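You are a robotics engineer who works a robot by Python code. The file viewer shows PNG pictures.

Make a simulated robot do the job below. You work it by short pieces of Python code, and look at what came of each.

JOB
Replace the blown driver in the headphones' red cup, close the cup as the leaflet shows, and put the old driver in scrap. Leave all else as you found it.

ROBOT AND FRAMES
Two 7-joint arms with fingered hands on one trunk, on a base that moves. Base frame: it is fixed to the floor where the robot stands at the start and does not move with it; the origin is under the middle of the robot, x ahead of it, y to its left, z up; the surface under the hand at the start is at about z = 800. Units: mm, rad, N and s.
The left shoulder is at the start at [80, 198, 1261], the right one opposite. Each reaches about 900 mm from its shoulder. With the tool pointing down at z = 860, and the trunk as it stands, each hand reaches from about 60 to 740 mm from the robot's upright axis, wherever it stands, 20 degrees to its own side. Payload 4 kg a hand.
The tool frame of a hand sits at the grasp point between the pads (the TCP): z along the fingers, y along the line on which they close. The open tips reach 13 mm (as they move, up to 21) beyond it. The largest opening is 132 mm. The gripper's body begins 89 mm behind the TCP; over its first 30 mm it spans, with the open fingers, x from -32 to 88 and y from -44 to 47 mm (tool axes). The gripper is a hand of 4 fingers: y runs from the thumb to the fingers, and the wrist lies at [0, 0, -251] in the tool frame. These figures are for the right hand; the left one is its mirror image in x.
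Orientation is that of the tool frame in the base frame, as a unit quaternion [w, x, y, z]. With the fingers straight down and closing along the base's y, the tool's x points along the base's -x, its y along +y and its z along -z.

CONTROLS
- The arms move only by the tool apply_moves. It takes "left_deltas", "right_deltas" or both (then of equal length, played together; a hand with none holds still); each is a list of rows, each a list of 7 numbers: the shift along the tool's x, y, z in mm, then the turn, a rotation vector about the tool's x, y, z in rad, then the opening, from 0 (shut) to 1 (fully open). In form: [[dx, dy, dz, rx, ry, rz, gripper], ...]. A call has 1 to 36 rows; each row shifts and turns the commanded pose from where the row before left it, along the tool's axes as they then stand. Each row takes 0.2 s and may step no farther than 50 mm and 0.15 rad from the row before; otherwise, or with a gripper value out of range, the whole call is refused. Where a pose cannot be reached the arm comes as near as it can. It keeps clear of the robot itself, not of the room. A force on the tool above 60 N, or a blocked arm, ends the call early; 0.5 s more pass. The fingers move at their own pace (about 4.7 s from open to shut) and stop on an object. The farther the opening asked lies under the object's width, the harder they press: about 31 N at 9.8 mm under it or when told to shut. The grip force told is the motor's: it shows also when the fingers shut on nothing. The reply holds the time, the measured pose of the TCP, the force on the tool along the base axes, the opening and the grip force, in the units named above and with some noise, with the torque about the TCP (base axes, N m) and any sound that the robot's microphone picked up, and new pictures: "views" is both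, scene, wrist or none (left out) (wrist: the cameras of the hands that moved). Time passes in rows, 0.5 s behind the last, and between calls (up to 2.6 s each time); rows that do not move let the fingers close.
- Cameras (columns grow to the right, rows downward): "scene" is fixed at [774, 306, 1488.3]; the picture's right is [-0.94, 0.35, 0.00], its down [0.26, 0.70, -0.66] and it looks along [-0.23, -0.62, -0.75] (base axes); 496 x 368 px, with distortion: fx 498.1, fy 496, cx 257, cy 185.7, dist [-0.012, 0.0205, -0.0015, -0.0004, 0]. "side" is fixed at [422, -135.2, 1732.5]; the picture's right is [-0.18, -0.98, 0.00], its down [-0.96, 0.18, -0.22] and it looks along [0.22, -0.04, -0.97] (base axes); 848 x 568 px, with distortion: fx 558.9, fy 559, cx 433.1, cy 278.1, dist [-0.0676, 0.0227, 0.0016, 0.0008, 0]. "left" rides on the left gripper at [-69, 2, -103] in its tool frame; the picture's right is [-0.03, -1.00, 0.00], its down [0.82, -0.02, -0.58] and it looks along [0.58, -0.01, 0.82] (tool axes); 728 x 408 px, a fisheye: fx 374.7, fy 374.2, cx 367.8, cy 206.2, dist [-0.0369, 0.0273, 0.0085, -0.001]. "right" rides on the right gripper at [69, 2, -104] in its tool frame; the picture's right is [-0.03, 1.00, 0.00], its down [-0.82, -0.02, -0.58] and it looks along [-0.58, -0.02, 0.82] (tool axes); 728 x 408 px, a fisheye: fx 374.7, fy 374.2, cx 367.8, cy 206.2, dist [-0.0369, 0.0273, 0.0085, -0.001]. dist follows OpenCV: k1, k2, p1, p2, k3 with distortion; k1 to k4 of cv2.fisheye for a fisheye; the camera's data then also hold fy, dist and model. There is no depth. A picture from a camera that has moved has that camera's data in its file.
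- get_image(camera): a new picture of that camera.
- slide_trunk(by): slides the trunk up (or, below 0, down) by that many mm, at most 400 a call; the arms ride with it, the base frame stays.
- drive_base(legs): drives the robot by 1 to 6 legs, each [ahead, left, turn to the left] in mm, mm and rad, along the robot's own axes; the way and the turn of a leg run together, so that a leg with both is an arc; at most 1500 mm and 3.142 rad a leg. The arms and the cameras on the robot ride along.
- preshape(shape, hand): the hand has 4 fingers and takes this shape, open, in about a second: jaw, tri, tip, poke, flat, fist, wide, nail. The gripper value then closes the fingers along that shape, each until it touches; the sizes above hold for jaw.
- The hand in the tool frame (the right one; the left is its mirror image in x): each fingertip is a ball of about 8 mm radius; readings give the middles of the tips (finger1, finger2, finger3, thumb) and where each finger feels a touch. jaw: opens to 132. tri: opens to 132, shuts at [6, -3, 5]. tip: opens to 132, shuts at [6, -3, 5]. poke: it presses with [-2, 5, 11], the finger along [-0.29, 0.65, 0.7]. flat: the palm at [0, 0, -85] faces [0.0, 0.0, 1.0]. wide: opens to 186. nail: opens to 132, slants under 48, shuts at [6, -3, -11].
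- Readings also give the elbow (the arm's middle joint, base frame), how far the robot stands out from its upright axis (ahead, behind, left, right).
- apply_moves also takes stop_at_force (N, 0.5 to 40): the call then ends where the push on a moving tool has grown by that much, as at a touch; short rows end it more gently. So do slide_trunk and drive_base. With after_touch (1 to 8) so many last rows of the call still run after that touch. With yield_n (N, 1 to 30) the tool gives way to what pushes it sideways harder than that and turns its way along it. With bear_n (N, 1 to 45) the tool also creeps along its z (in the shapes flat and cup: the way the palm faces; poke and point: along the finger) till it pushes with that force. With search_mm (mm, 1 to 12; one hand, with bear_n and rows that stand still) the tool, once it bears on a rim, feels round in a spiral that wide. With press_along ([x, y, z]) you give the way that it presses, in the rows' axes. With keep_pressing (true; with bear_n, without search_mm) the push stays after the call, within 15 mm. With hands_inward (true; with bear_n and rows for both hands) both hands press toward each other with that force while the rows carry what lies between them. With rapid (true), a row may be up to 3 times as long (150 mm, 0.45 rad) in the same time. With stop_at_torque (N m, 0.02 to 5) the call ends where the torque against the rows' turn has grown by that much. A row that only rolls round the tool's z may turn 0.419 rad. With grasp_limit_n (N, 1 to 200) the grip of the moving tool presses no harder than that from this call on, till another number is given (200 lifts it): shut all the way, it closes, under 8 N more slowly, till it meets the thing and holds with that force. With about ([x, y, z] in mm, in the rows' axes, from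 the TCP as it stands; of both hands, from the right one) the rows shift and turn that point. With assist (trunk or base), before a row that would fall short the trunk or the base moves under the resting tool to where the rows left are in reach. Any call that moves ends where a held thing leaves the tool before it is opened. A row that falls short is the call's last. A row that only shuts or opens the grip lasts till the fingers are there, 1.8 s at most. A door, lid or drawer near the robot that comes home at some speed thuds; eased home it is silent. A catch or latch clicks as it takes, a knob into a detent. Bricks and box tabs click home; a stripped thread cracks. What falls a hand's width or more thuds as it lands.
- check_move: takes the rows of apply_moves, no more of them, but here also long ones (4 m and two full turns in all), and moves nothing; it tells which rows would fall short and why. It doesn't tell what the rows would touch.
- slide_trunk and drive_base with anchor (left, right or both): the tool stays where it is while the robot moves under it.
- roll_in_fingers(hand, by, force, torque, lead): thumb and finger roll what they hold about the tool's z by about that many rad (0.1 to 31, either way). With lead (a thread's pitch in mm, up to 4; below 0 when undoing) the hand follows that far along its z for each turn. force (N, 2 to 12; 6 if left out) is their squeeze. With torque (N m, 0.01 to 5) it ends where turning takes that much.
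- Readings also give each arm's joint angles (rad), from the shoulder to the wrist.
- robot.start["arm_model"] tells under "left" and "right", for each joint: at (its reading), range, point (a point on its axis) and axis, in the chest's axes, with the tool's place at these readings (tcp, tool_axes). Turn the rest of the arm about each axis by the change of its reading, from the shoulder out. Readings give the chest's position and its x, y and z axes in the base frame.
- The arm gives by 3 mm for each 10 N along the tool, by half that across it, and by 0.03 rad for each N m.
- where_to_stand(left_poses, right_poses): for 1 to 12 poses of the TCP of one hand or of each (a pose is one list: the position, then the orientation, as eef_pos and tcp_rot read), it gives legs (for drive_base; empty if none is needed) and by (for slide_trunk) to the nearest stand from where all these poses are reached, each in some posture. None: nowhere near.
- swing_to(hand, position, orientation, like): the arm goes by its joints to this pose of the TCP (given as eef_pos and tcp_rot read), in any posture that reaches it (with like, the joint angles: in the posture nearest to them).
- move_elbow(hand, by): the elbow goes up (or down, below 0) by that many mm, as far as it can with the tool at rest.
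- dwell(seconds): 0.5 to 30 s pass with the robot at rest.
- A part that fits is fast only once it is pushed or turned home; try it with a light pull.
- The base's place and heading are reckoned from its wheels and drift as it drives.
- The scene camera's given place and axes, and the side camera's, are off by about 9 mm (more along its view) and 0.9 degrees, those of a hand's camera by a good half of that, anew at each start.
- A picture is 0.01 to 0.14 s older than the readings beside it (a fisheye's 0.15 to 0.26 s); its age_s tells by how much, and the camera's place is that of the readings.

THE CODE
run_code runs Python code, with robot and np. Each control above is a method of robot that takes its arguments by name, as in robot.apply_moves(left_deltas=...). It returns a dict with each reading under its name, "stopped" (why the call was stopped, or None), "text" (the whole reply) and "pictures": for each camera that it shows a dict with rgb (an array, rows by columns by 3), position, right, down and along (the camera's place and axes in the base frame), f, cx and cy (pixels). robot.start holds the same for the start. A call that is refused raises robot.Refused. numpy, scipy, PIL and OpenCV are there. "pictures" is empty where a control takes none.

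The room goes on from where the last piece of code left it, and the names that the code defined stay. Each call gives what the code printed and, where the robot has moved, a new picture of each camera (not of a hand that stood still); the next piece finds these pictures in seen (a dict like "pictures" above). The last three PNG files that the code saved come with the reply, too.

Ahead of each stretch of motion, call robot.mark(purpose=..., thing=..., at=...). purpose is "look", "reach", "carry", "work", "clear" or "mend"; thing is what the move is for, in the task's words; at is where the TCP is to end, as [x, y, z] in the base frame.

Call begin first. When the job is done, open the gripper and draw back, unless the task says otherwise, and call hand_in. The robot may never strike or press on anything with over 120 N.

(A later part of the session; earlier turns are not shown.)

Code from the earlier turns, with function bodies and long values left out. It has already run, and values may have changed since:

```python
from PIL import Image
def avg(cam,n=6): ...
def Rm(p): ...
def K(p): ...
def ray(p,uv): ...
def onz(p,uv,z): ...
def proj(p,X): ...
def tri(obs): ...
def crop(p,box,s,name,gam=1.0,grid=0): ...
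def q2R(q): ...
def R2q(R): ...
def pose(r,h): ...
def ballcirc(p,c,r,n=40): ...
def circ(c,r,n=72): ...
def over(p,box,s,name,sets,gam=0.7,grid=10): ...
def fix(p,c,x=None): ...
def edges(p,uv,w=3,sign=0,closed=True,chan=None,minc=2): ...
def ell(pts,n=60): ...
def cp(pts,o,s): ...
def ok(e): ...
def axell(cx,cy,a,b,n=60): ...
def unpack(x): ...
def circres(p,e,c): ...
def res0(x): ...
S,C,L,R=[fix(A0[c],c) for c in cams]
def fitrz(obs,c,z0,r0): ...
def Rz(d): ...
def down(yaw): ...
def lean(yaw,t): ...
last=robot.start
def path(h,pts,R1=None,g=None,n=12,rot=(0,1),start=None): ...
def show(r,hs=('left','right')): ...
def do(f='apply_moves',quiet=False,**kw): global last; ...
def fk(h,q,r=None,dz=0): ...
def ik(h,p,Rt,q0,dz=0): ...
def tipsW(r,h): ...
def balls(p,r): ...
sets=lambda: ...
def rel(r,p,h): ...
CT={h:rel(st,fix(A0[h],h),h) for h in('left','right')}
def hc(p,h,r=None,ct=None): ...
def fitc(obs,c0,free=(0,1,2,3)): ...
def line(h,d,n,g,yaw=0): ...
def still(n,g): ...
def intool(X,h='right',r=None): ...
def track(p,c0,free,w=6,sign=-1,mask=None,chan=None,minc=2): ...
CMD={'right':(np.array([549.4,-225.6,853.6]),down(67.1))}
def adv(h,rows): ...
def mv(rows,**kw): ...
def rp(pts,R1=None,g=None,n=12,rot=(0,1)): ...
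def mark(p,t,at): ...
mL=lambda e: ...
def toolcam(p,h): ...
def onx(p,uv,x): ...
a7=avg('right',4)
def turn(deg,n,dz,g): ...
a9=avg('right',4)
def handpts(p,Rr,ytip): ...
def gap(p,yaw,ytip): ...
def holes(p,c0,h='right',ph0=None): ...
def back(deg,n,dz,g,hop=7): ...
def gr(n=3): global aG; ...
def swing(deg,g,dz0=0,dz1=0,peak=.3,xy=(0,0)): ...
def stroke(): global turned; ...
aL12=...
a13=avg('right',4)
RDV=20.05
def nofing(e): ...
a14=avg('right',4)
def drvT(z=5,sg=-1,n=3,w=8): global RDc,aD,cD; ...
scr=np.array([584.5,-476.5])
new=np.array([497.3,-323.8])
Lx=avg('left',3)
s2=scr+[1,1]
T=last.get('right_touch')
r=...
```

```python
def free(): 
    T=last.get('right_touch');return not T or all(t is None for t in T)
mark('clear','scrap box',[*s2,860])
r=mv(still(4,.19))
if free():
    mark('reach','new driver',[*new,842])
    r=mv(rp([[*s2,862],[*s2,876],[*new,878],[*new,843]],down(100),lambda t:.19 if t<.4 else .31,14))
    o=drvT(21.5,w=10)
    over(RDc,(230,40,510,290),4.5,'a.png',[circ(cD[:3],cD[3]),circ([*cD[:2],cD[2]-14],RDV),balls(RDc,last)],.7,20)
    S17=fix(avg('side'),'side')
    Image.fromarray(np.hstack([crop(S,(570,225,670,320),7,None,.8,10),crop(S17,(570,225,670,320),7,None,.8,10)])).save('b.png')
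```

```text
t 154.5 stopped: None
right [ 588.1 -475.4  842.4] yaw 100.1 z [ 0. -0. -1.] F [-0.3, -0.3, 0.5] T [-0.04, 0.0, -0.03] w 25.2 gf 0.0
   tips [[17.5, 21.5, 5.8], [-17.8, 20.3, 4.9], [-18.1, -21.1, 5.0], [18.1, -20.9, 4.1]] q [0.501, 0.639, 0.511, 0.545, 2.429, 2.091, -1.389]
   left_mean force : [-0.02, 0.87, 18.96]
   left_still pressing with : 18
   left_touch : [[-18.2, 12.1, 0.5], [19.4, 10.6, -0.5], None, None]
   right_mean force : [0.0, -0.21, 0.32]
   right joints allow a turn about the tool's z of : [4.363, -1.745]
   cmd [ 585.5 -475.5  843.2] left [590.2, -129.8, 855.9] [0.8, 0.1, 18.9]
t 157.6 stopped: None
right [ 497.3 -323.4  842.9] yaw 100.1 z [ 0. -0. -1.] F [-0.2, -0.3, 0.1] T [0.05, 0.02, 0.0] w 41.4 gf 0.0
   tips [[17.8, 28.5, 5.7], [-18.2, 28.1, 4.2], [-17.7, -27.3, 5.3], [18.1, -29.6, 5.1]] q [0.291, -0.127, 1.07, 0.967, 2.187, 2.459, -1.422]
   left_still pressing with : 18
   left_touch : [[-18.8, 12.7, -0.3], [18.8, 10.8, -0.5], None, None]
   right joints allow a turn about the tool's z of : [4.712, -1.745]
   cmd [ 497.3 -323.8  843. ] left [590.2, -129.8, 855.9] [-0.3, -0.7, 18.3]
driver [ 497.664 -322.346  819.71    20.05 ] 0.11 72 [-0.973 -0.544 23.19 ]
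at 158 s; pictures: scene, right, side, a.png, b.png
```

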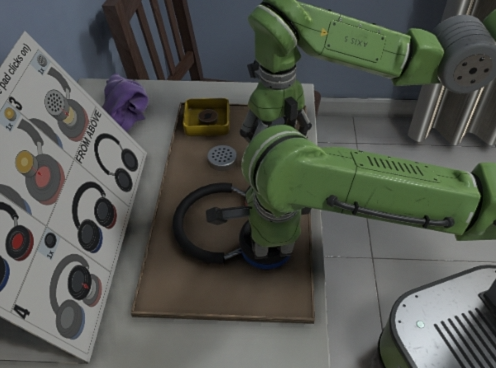

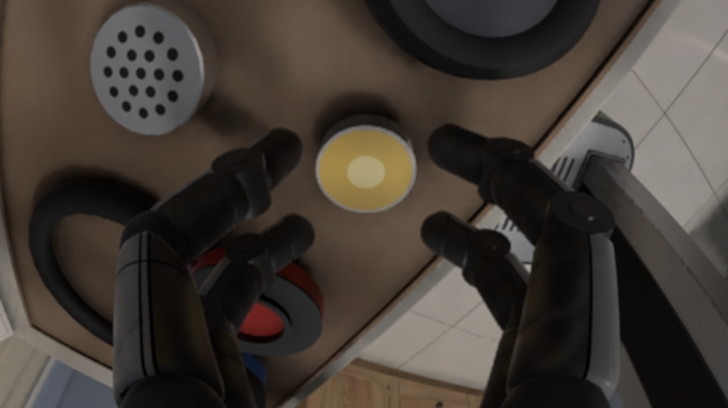

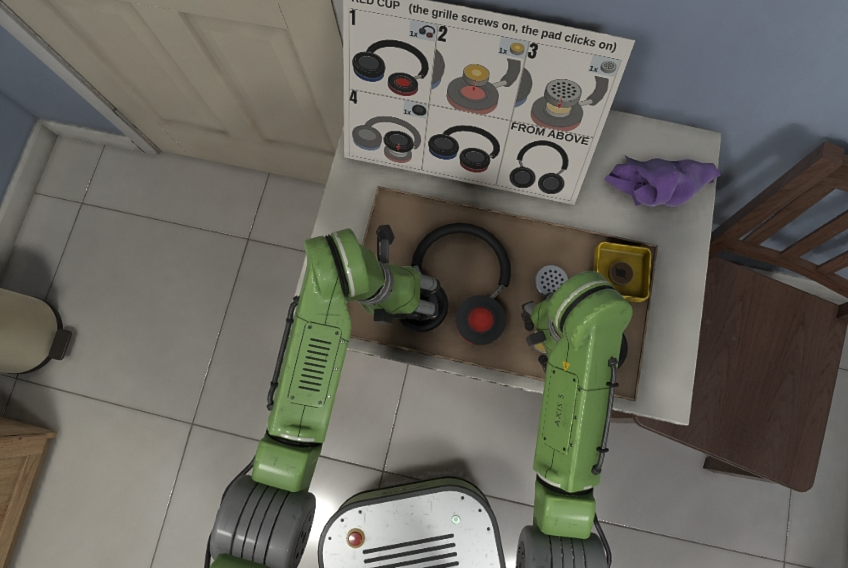

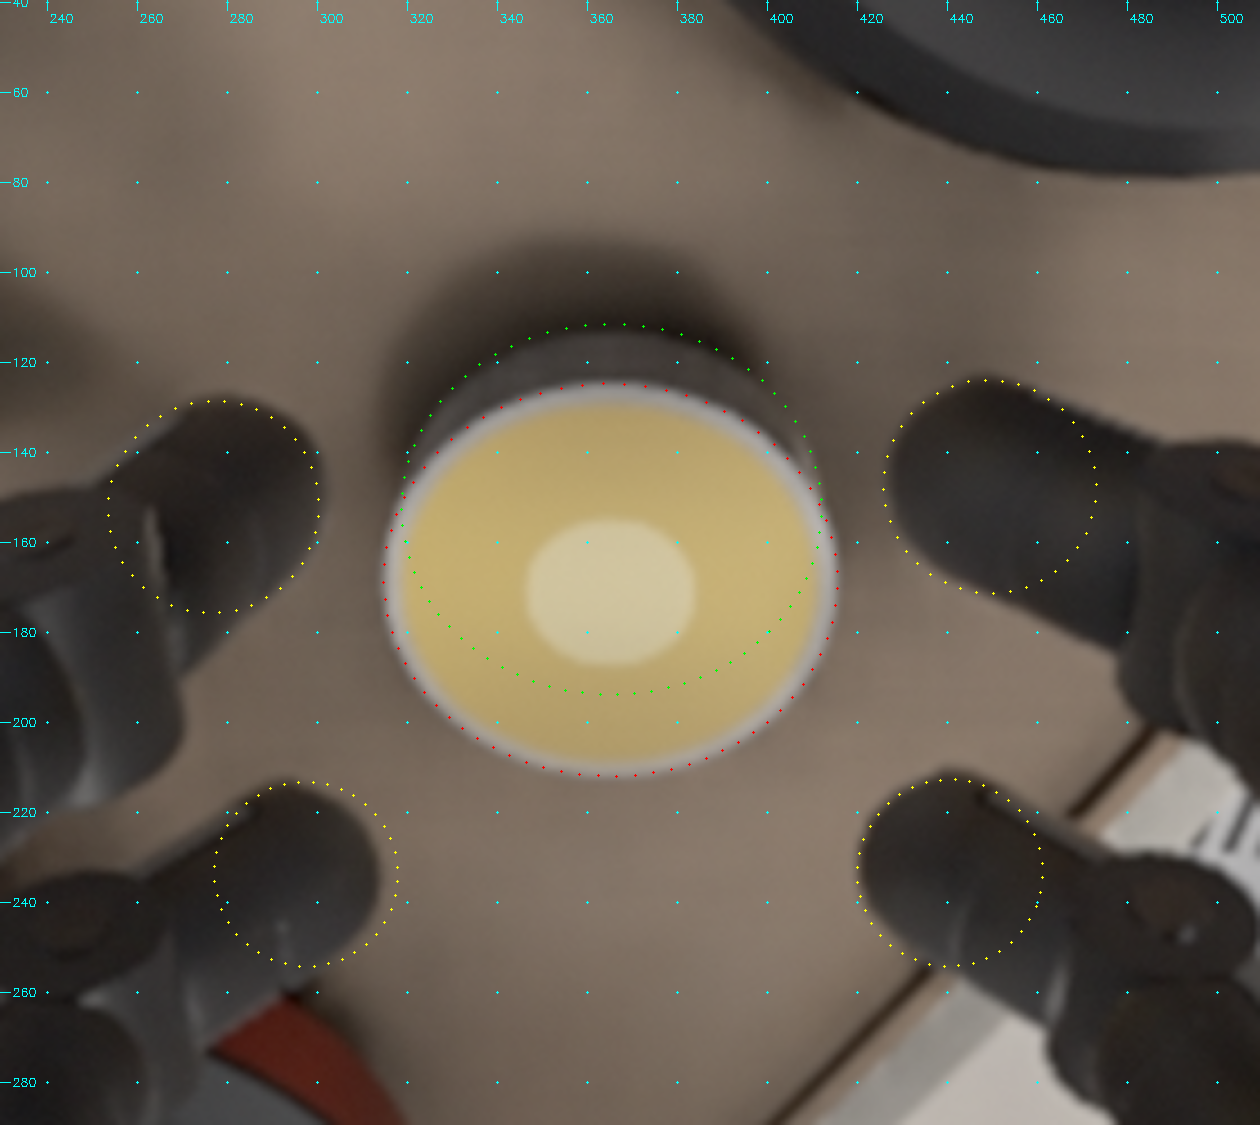

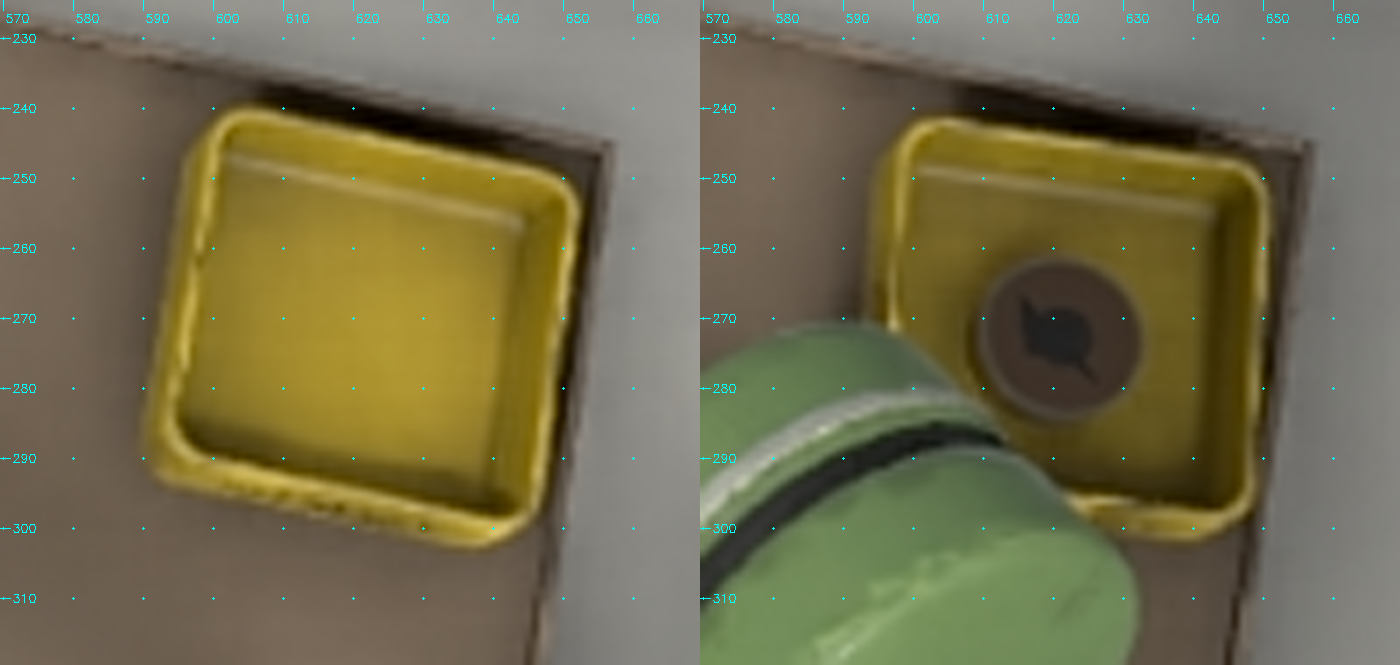

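```python
tg=CMD['right'][0]+CMD['right'][1]@np.r_[o[0]-.3,o[1],o[2]-6.3]
mark('reach','new driver',tg)
r=mv(rp([tg],None,.31,5)+still(6,.03),grasp_limit_n=9)
T=last.get('right_touch');o=drvT(7)
if T and all(t is not None and np.hypot(t[0],t[1])<22.5 for t in T):
    seat=np.array([548.6,-226.3])
    mark('carry','new driver',[*seat,847])
    r=mv(rp([[*tg[:2],850],[*tg[:2],868],[*seat,870],[*seat,858]],None,.03,14))
    o=drvT(8)
    over(RDc,(230,40,510,290),4.5,'a.png',[circ(cD[:3],cD[3]),circ([*cD[:2],826.5],41),balls(RDc,last)],.6,20)
    Lx=avg('left',3);crop(Lx,(460,70,640,230),7,'b.png',.5,10)
```

```text
t 162.1 stopped: None
right [ 496.8 -322.6  827.3] yaw 100.1 z [ 0. -0. -1.] F [0.7, -0.3, 0.7] T [-0.02, -0.02, 0.01] w 19.2 gf 9.0
   tips [[18.1, 19.8, 5.4], [-18.1, 17.1, 4.4], [-18.0, -16.1, 3.3], [18.6, -16.1, 5.0]] q [0.29, -0.12, 1.011, 0.988, 2.231, 2.4, -1.377]
   left_mean force : [0.06, 0.19, 18.36]
   left_still pressing with : 18
   left_touch : [[-19.3, 12.2, -0.1], [18.2, 10.5, 0.0], None, None]
   right_mean force : [0.51, 0.03, 0.48]
   right_touch : [[15.0, 15.5, 4.5], [-14.1, 14.3, 5.6], [-15.0, -12.4, 5.1], [15.3, -11.6, 4.2]]
   right joints allow a turn about the tool's z of : [4.712, -1.745]
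   cmd [ 497.614 -322.452  826.11 ] left [590.2, -129.7, 855.9] [-0.3, 0.4, 19.1]
driver [ 496.189 -323.335  822.249   20.05 ] 0.12 50 [0.616 0.731 5.051]
t 165.3 stopped: None
right [ 549.6 -225.   858.5] yaw 100.1 z [-0.001 -0.002 -1.   ] F [0.2, 0.2, -0.1] T [0.03, 0.0, 0.01] w 18.9 gf 9.5
   tips [[18.1, 19.8, 5.4], [-18.1, 17.1, 4.4], [-18.0, -16.3, 5.2], [18.6, -16.1, 5.0]] q [0.058, 0.047, 0.974, 0.906, 2.162, 2.491, -1.211]
   left_still pressing with : 18
   left_touch : [[-19.4, 11.9, 0.2], [19.0, 11.1, -0.4], None, None]
   right_touch : [[15.3, 14.6, 5.2], [-15.1, 13.7, 5.1], [-15.7, -11.6, 4.8], [15.6, -12.6, 5.2]]
   right joints allow a turn about the tool's z of : [4.538, -1.92]
   cmd [ 548.6 -226.3  858. ] left [590.2, -129.7, 855.9] [-0.2, 0.9, 18.1]
driver [ 548.9   -225.592  853.232   20.05 ] 0.2 49 [0.453 0.785 5.27 ]
at 166 s; pictures: scene, right, side, a.png, b.png
```

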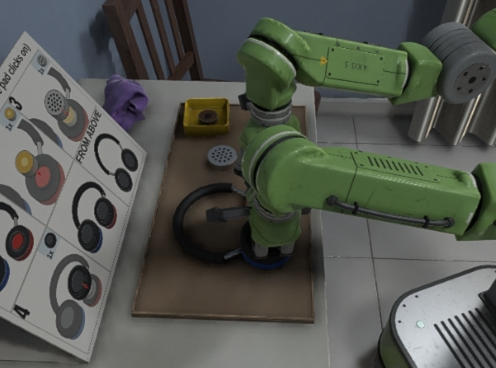

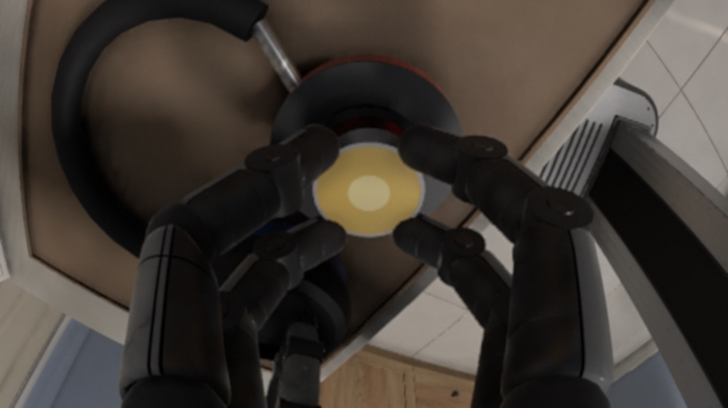

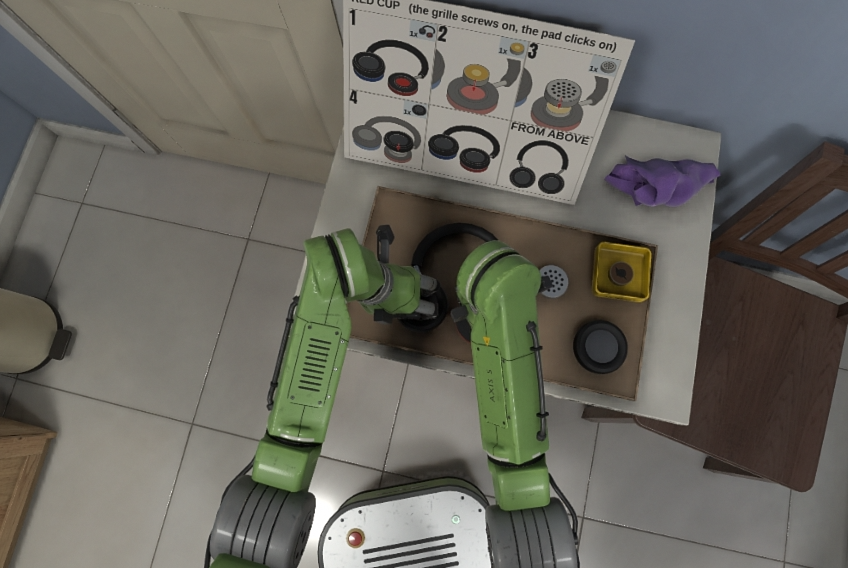

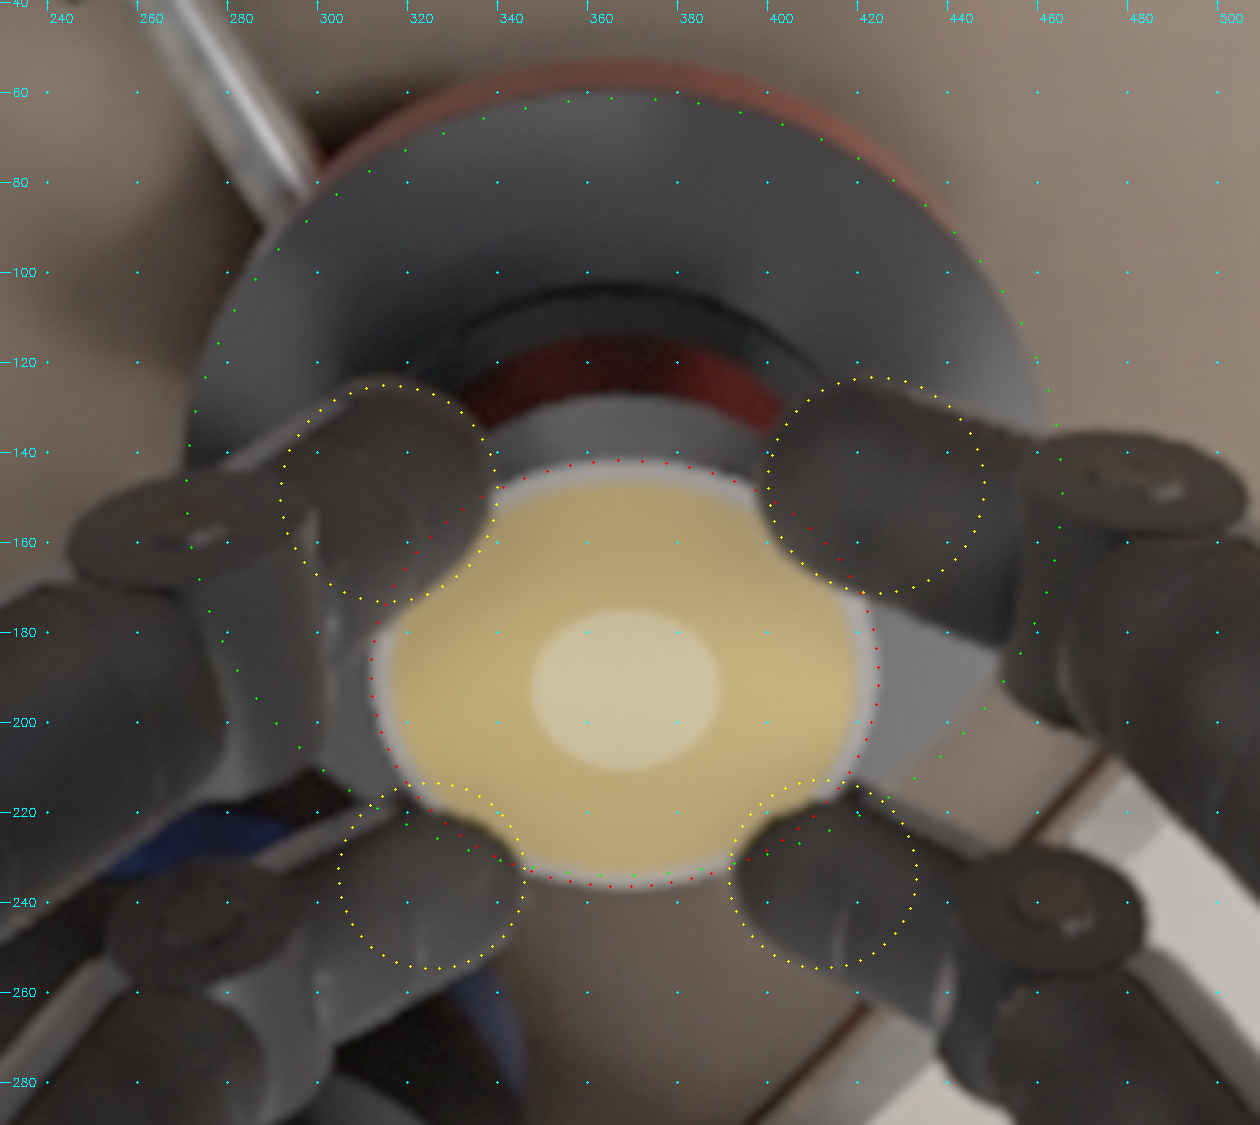

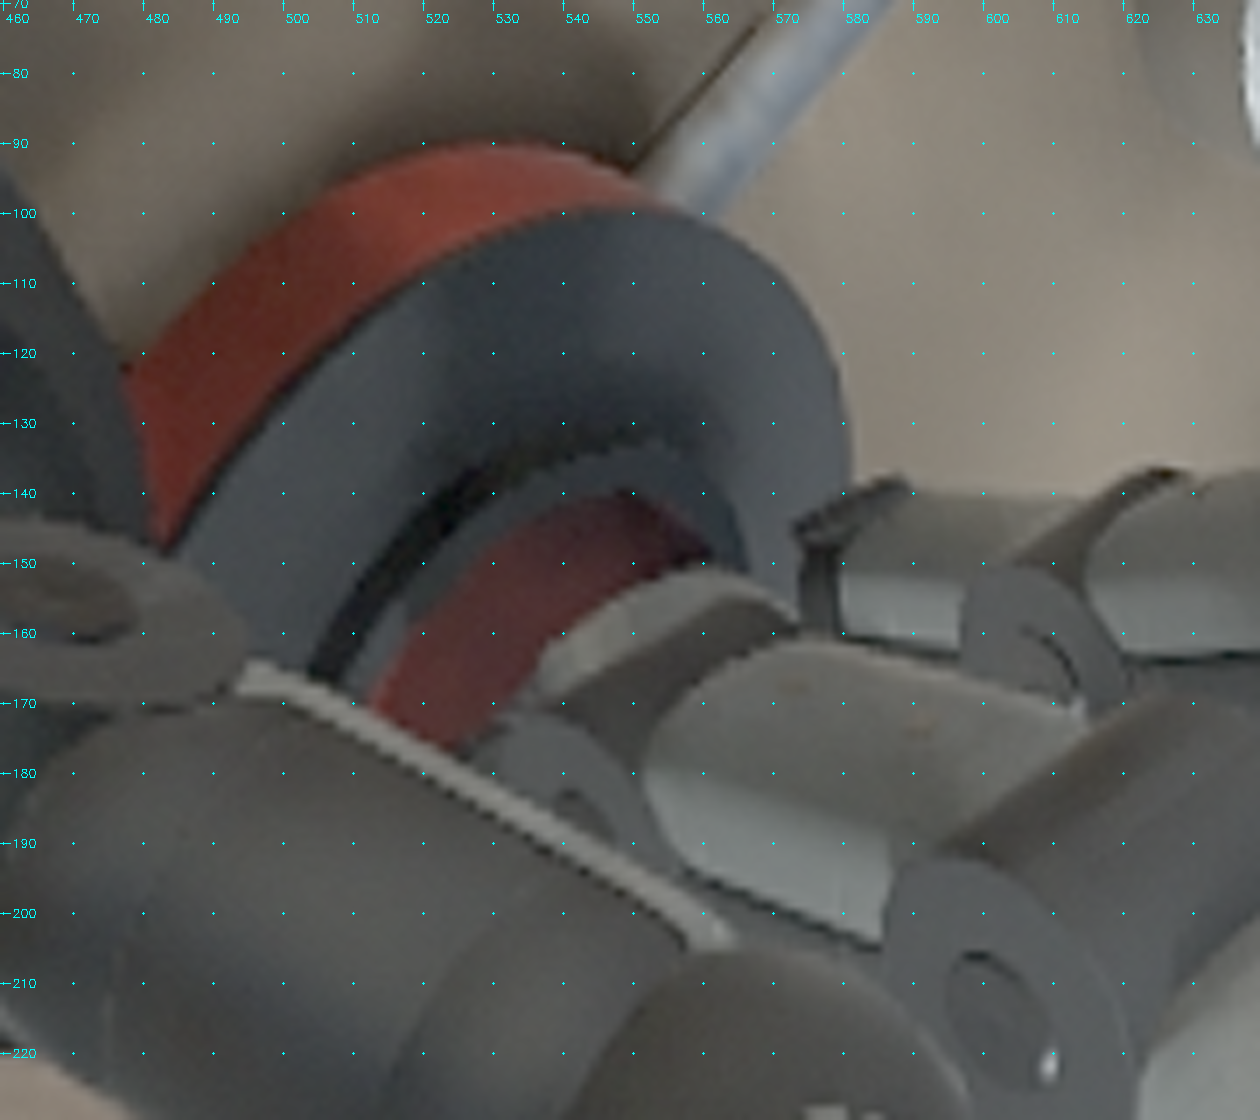

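```python
def baffle(a,z,fixz=False,r=41.2,far=None):
    """cup face in the right tool frame"""
    p=dict(a);F=np.diag([1,-1,-1.]);p['position']=F@CT['right'][0];p['right'],p['down'],p['along']=CT['right'][1]@F
    c=np.array([0,0,-z,r])
    for w in(5,3):
        uv=proj(p,circ(c[:3],r,180))
        e1=edges(p,uv,w,1,chan=(1,-.5,-.5),minc=1.2);an=np.arange(180)*2.;an=np.minimum(an,360-an)
        sel=(an<36)
        e2=edges(p,uv,w,1,chan=(1,0,-1),minc=1.2);sel2=(an>56)&(uv[:,1]<(far or 130))
        e=ok(np.r_[e1[sel],e2[sel2]])
        c,m=fitc([(p,e)],c,(0,1) if fixz else (0,1,2))
    return (F@c[:3]).round(2),m,len(e)
print('a7 grille(-.61,-.77,30.15)',baffle(a7,45,far=120),baffle(a7,44.7,True,far=120))
print('a9 grille(-.17,-.02,.73)',baffle(a9,15.5,far=120),baffle(a9,15.3,True,far=120))
print('a13 old(.11,-.8,18.3)',baffle(a13,30,far=120),baffle(a13,30.5,True,far=120))
print('a14 old(.44,-.05,4.3)',baffle(a14,16.5,far=120),baffle(a14,16.5,True,far=120))
print('now',o,baffle(aD,31),baffle(aD,31.3,True))
```

```text
a7 grille(-.61,-.77,30.15) (array([-1.6 , -0.77, 47.22]), 0.11, 49) (array([-1.12, -0.72, 44.7 ]), 0.27, 48)
a9 grille(-.17,-.02,.73) (array([-1.24, -0.08, 18.87]), 0.09, 35) (array([-0.35, -0.  , 15.3 ]), 0.2, 35)
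a13 old(.11,-.8,18.3) (array([-0.46, -1.42, 33.22]), 0.1, 41) (array([ 0.12, -1.36, 30.5 ]), 0.18, 41)
a14 old(.44,-.05,4.3) (array([-0.23, -0.6 , 19.63]), 0.12, 35) (array([ 0.52, -0.52, 16.5 ]), 0.12, 35)
now [0.453 0.785 5.27 ] (array([ 0.63, -0.21, 34.13]), 0.15, 51) (array([ 1.17, -0.16, 31.3 ]), 0.36, 49)
at 166 s; pictures: none, as the robot has not moved
```

```python
rows=[[.5,-.47,1.5,0,0,0,.03]]*2+[[0,0,1.5,0,0,0,.03]]*10
mark('carry','new driver',adv('right',rows)[0]+[0,0,4])
r=mv(rows,stop_at_force=2.5)
o=drvT(5);print(baffle(aD,17.5,far=120))
over(RDc,(230,40,510,290),4.5,'a.png',[circ(cD[:3],cD[3]),circ([*cD[:2],cD[2]-12.2],41)],.6,20)
Lx=avg('left',3);crop(Lx,(460,70,640,230),7,'b.png',.5,10);
```

```text
t 168.8 stopped: stopped in row 11 (right hand): the force on the tool changed by as much as was asked; the commanded pose now lies on the row's line, as far along as the tool got
right [ 548.8 -225.7  845.9] yaw 100.1 z [ 0. -0. -1.] F [-0.2, 1.7, 1.0] T [0.0, 0.01, 0.0] w 20.0 gf 8.7
   tips [[18.5, 18.3, 4.3], [-18.1, 17.1, 4.4], [-18.0, -16.3, 5.2], [18.6, -16.1, 5.0]] q [0.061, 0.056, 0.923, 0.922, 2.201, 2.443, -1.178]
   left_still pressing with : 18
   left_touch : [[-19.3, 10.3, -0.3], [19.3, 11.7, 0.0], None, None]
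   right_touch : [[15.4, 13.5, 5.2], [-15.1, 14.3, 4.9], [-15.4, -11.8, 4.3], [15.7, -13.3, 5.4]]
   right joints allow a turn about the tool's z of : [4.538, -2.094]
   stopped in row 11 (right hand) : the force on the tool changed by as much as was asked; the commanded pose now lies on the row's line, as far along as the tool got
   cmd [ 549.699 -227.122  845.9  ] left [590.1, -129.7, 855.9] [0.5, -0.6, 18.1]
driver [ 548.125 -226.07   840.789   20.05 ] 0.18 48 [0.246 0.73  5.111]
(array([-1.32,  0.41, 21.82]), 0.1, 35)
at 170 s; pictures: scene, right, side, a.png, b.png
```

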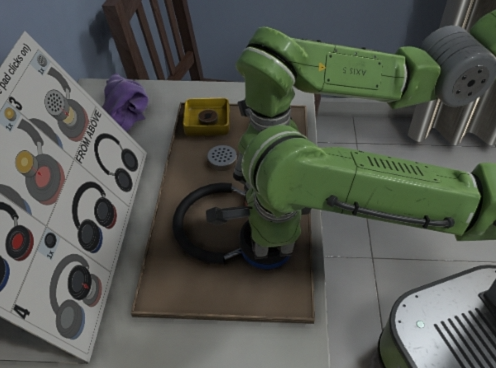

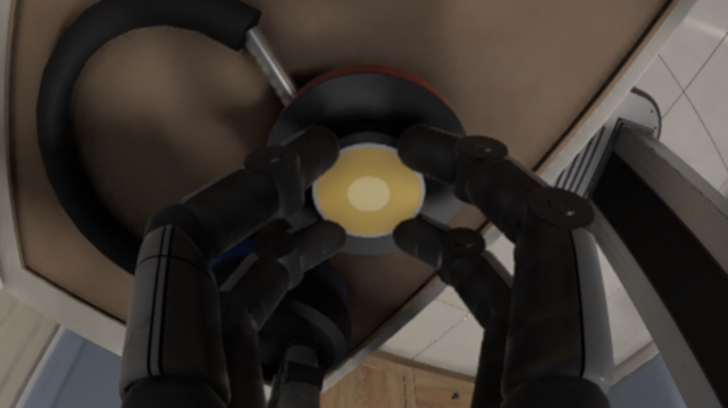

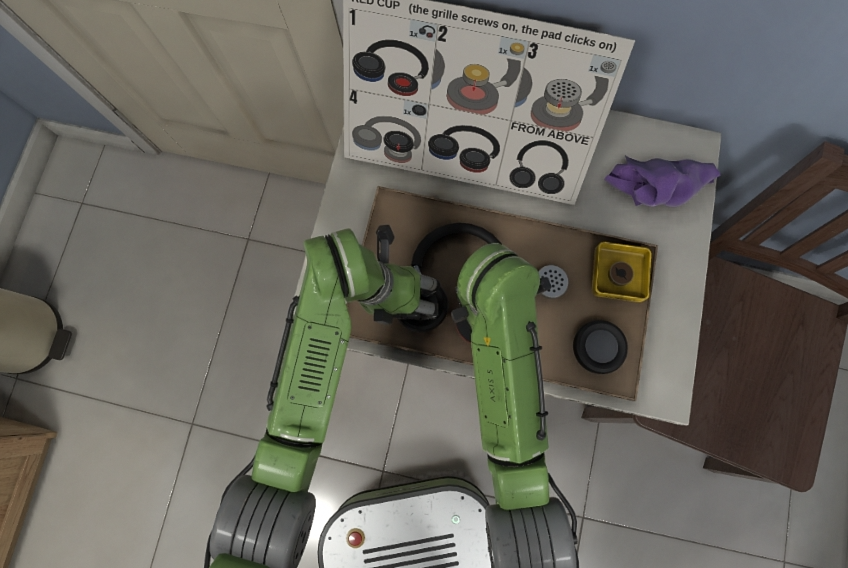

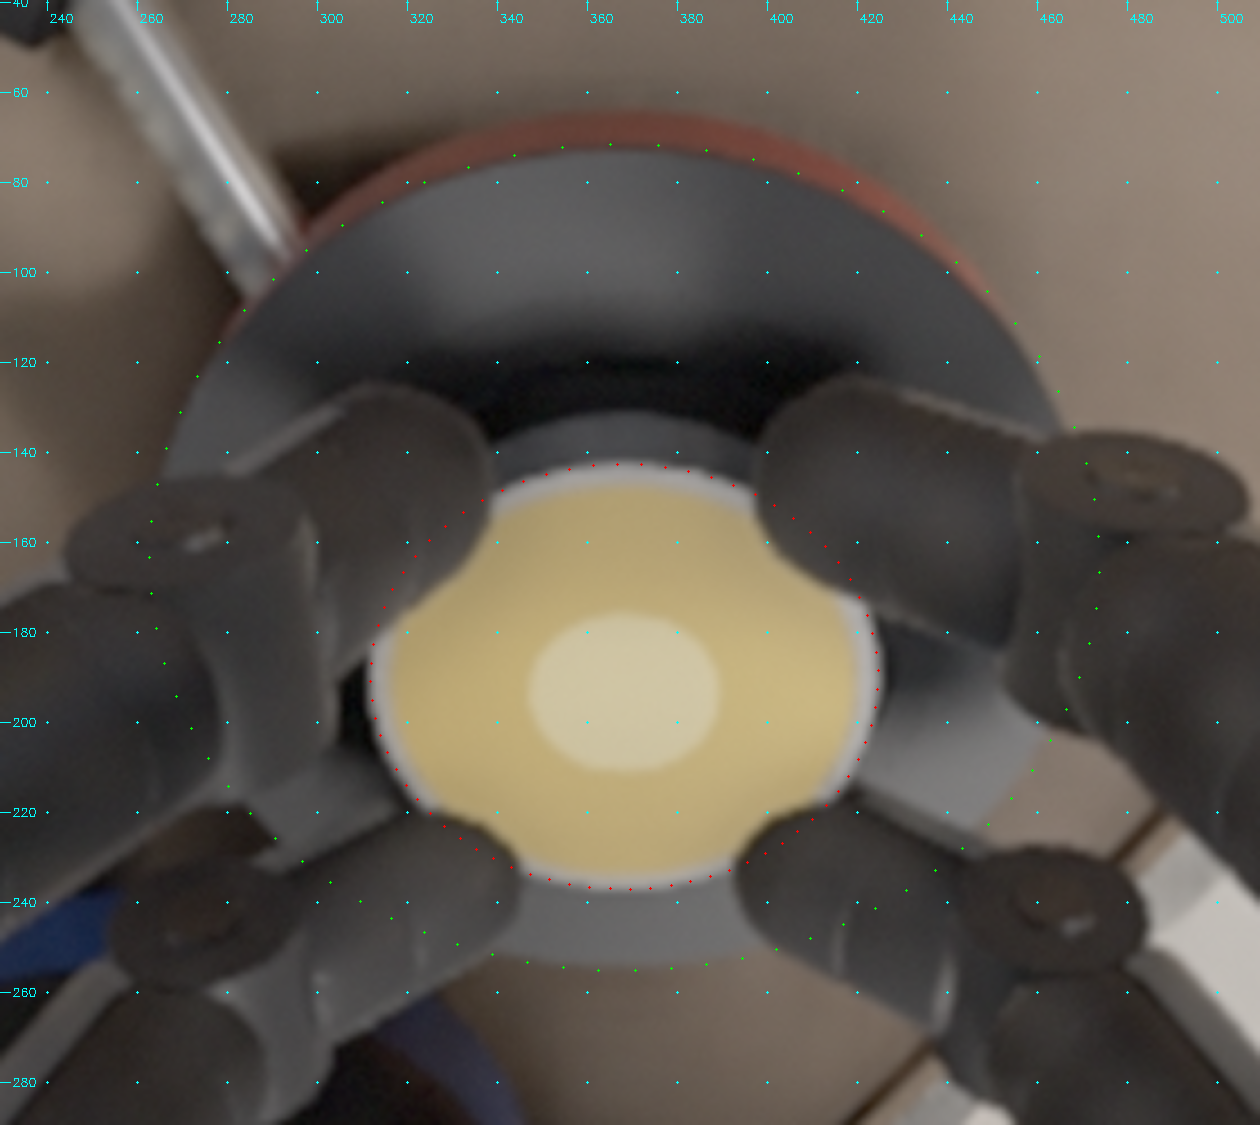

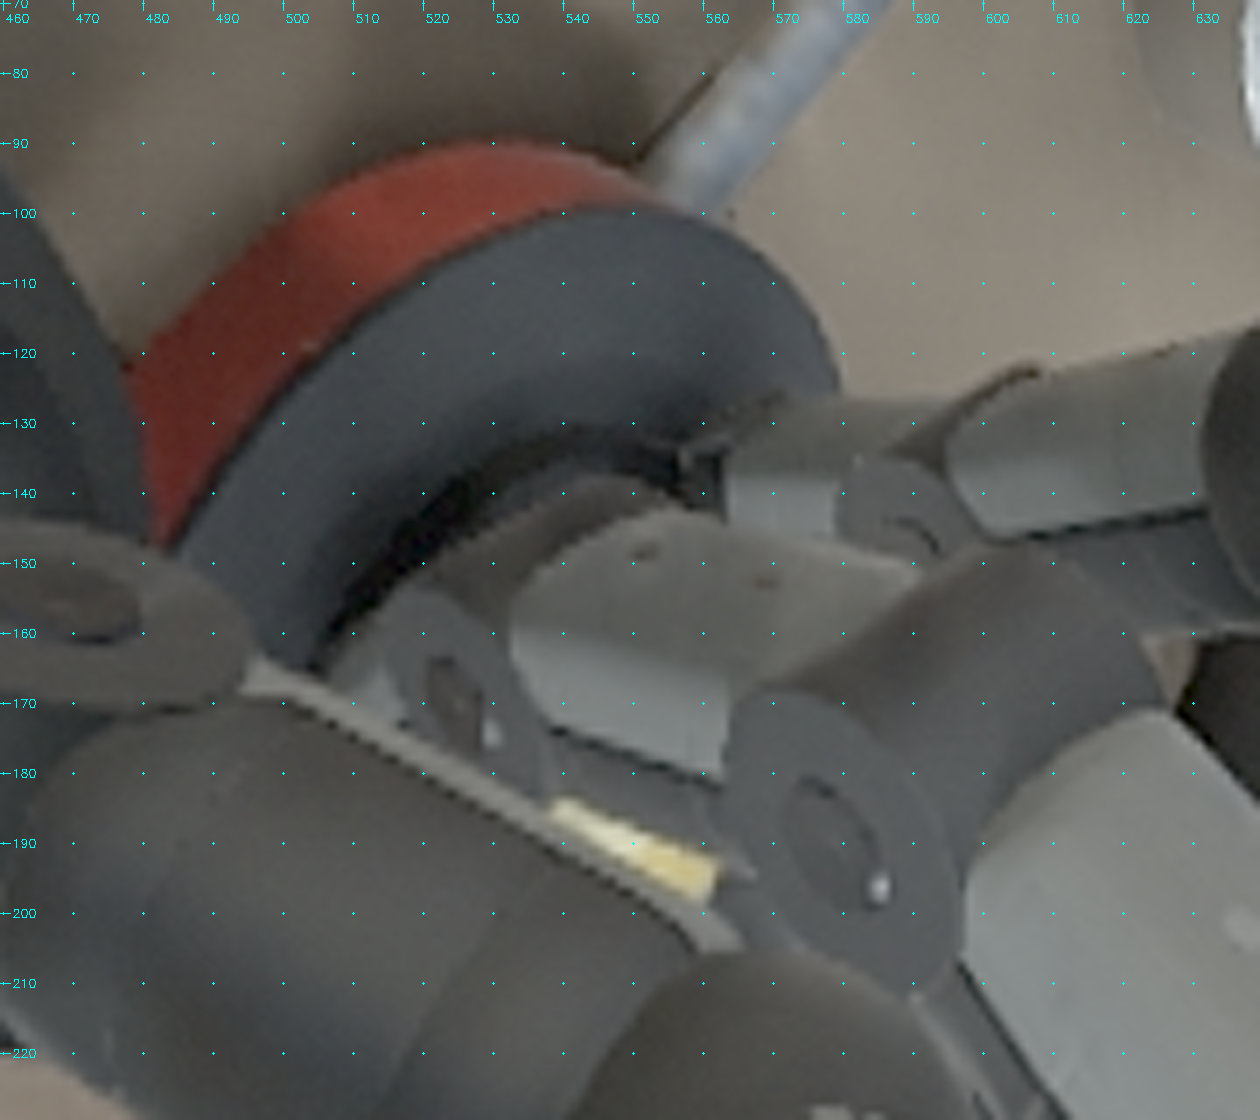

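```python
mark('clear','new driver',CMD['right'][0])
r=mv(still(4,.30))
o=drvT(6.5);print(baffle(aD,18.5,far=120),free())
over(RDc,(230,40,510,290),4.5,'a.png',[circ(cD[:3],cD[3]),circ([*cD[:2],cD[2]-12.2],41)],.6,20)
```

```text
t 171.3 stopped: None
right [ 548.8 -226.1  845.6] yaw 100.1 z [ 0. -0. -1.] F [-0.2, 0.3, 0.6] T [0.04, 0.0, -0.02] w 41.5 gf 0.1
   tips [[17.9, 27.9, 4.6], [-18.2, 28.5, 4.8], [-17.4, -28.6, 4.7], [18.1, -28.0, 4.9]] q [0.061, 0.056, 0.923, 0.922, 2.201, 2.442, -1.178]
   left_mean force : [0.25, -0.43, 18.39]
   left_still pressing with : 18
   left_touch : [[-18.5, 11.9, 0.0], [19.4, 11.4, -0.2], None, None]
   right_mean force : [-0.09, 0.54, 0.55]
   right joints allow a turn about the tool's z of : [4.538, -2.094]
   cmd [ 549.699 -227.122  845.9  ] left [590.1, -129.7, 855.9] [0.7, 1.3, 19.3]
driver [ 548.127 -226.025  839.056   20.05 ] 0.1 72 [-0.192  0.649  6.544]
(array([-1.82,  0.3 , 22.01]), 0.1, 35) True
at 171 s; pictures: scene, right, side, a.png
```

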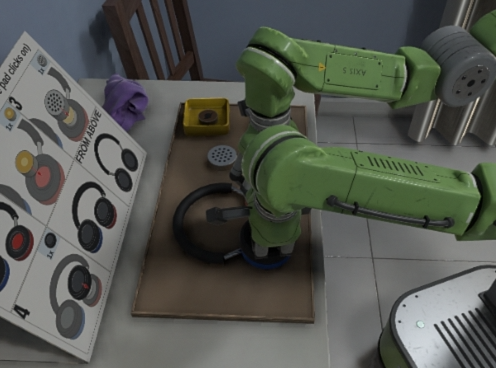

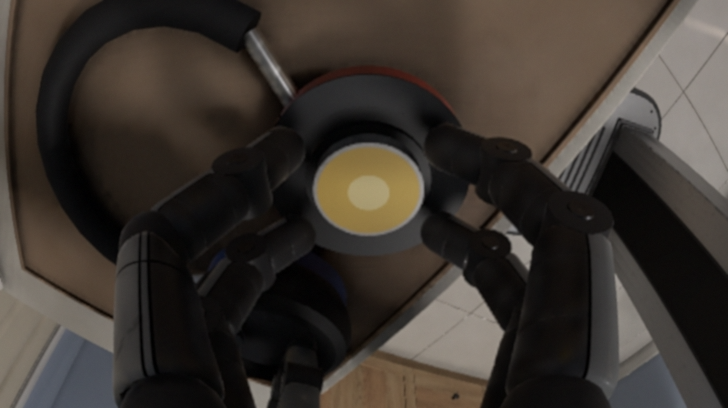

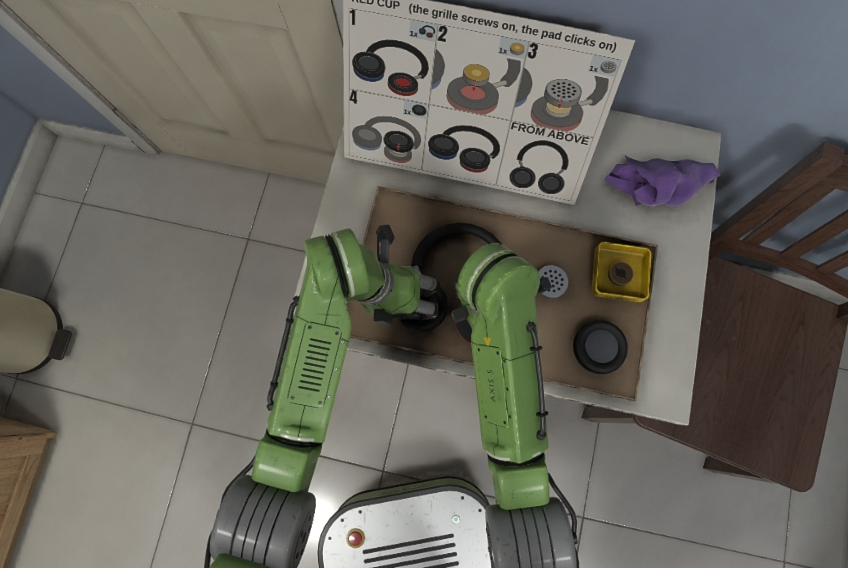

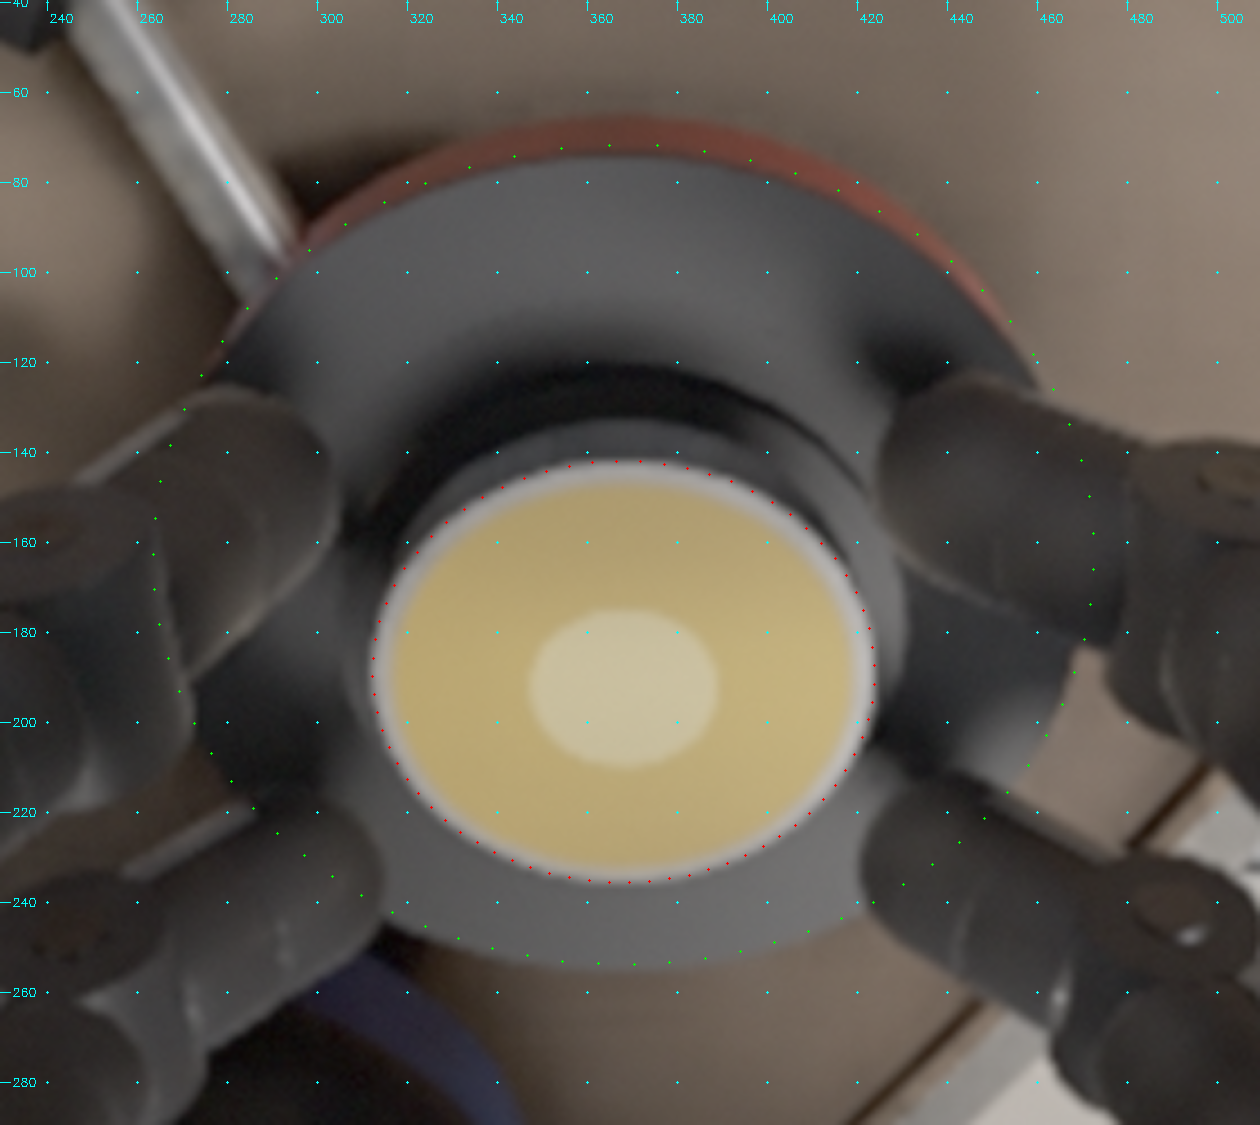

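```python
seat=CMD['right'][0][:2]+(CMD['right'][1]@[-.8,.35,0])[:2];print(seat)
g2=np.array([591.2,-357.2]);p0=CMD['right'][0]
mark('reach','grille',[*g2,823])
r=mv(rp([[*p0[:2],862],[*p0[:2],872],[*g2,872],[*g2,842]],down(145),lambda t:.30 if t<.25 else .44,13,rot=(.2,.9)))
aG=avg('right',3);h=holes(hc(aG,'right'),[*g2,822]);o=intool(h[0]);print(h,o)
aL=avg('left',4);S18=fix(avg('side'),'side')
Image.fromarray(np.hstack([crop(aL12,(470,80,600,220),5,None,.5,10),crop(aL,(470,80,600,220),5,None,.5,10)])).save('a.png')
if np.linalg.norm(o[:2])<3.5 and h[2]==19:
    tg=CMD['right'][0]+CMD['right'][1]@np.r_[o[0],o[1],o[2]-1.6]
    r=mv(rp([tg],None,.44,5)+still(5,.18),grasp_limit_n=20)
    o=gr()
```

```text
[ 549.216 -226.395]
t 174.3 stopped: None
right [ 591.7 -357.1  843.4] yaw 145.0 z [-0.004  0.001 -1.   ] F [-0.3, -0.6, 0.2] T [0.0, -0.03, -0.01] w 58.2 gf 0.1
   tips [[18.2, 37.0, 5.4], [-17.5, 37.1, 6.2], [-18.9, -37.5, 6.0], [18.2, -37.2, 5.2]] q [0.3, 0.365, 0.81, 0.578, 2.372, 2.187, -2.028]
   left_still pressing with : 18
   left_touch : [[-18.8, 11.1, 0.3], [19.2, 10.6, -0.5], None, None]
   right joints allow a turn about the tool's z of : [5.236, -1.047]
   cmd [ 591.2 -357.2  842. ] left [590.1, -129.8, 855.9] [0.6, 0.2, 18.0]
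(array([ 590.716, -356.734,  821.286]), array([-2.5,  0.3, -0. ]), 19, 0.12, (np.float64(8.49), np.float64(16.91))) [-0.931  0.238 22.118]
t 178.4 stopped: None
right [ 592.4 -356.4  823.5] yaw 144.8 z [-0.002  0.001 -1.   ] F [-0.3, 0.5, 0.9] T [0.02, -0.01, -0.01] w 39.6 gf 14.0
   tips [[17.4, 27.8, 5.1], [-18.1, 25.2, 5.4], [-17.8, -26.8, 5.1], [19.6, -26.3, 5.2]] q [0.3, 0.368, 0.756, 0.59, 2.409, 2.124, -1.99]
   left_mean force : [0.23, 0.76, 18.61]
   left_still pressing with : 18
   left_touch : [[-19.3, 12.7, 0.0], [19.7, 12.1, -0.5], None, None]
   right_mean force : [-0.07, 0.19, -0.11]
   right_touch : [[15.4, 23.2, 5.0], [-15.7, 21.0, 3.8], [-14.9, -22.9, 6.0], [15.2, -23.3, 3.2]]
   right joints allow a turn about the tool's z of : [5.061, -1.047]
   cmd [ 590.301 -356.861  821.482] left [590.2, -129.8, 855.9] [-0.9, 1.4, 19.2]
grille (array([ 592.976, -356.711,  824.442]), array([-2. ,  0.2,  0.3]), 19, 0.12) in tool [ 0.648 -0.077 -0.943]
at 179 s; pictures: scene, right, side, a.png
```

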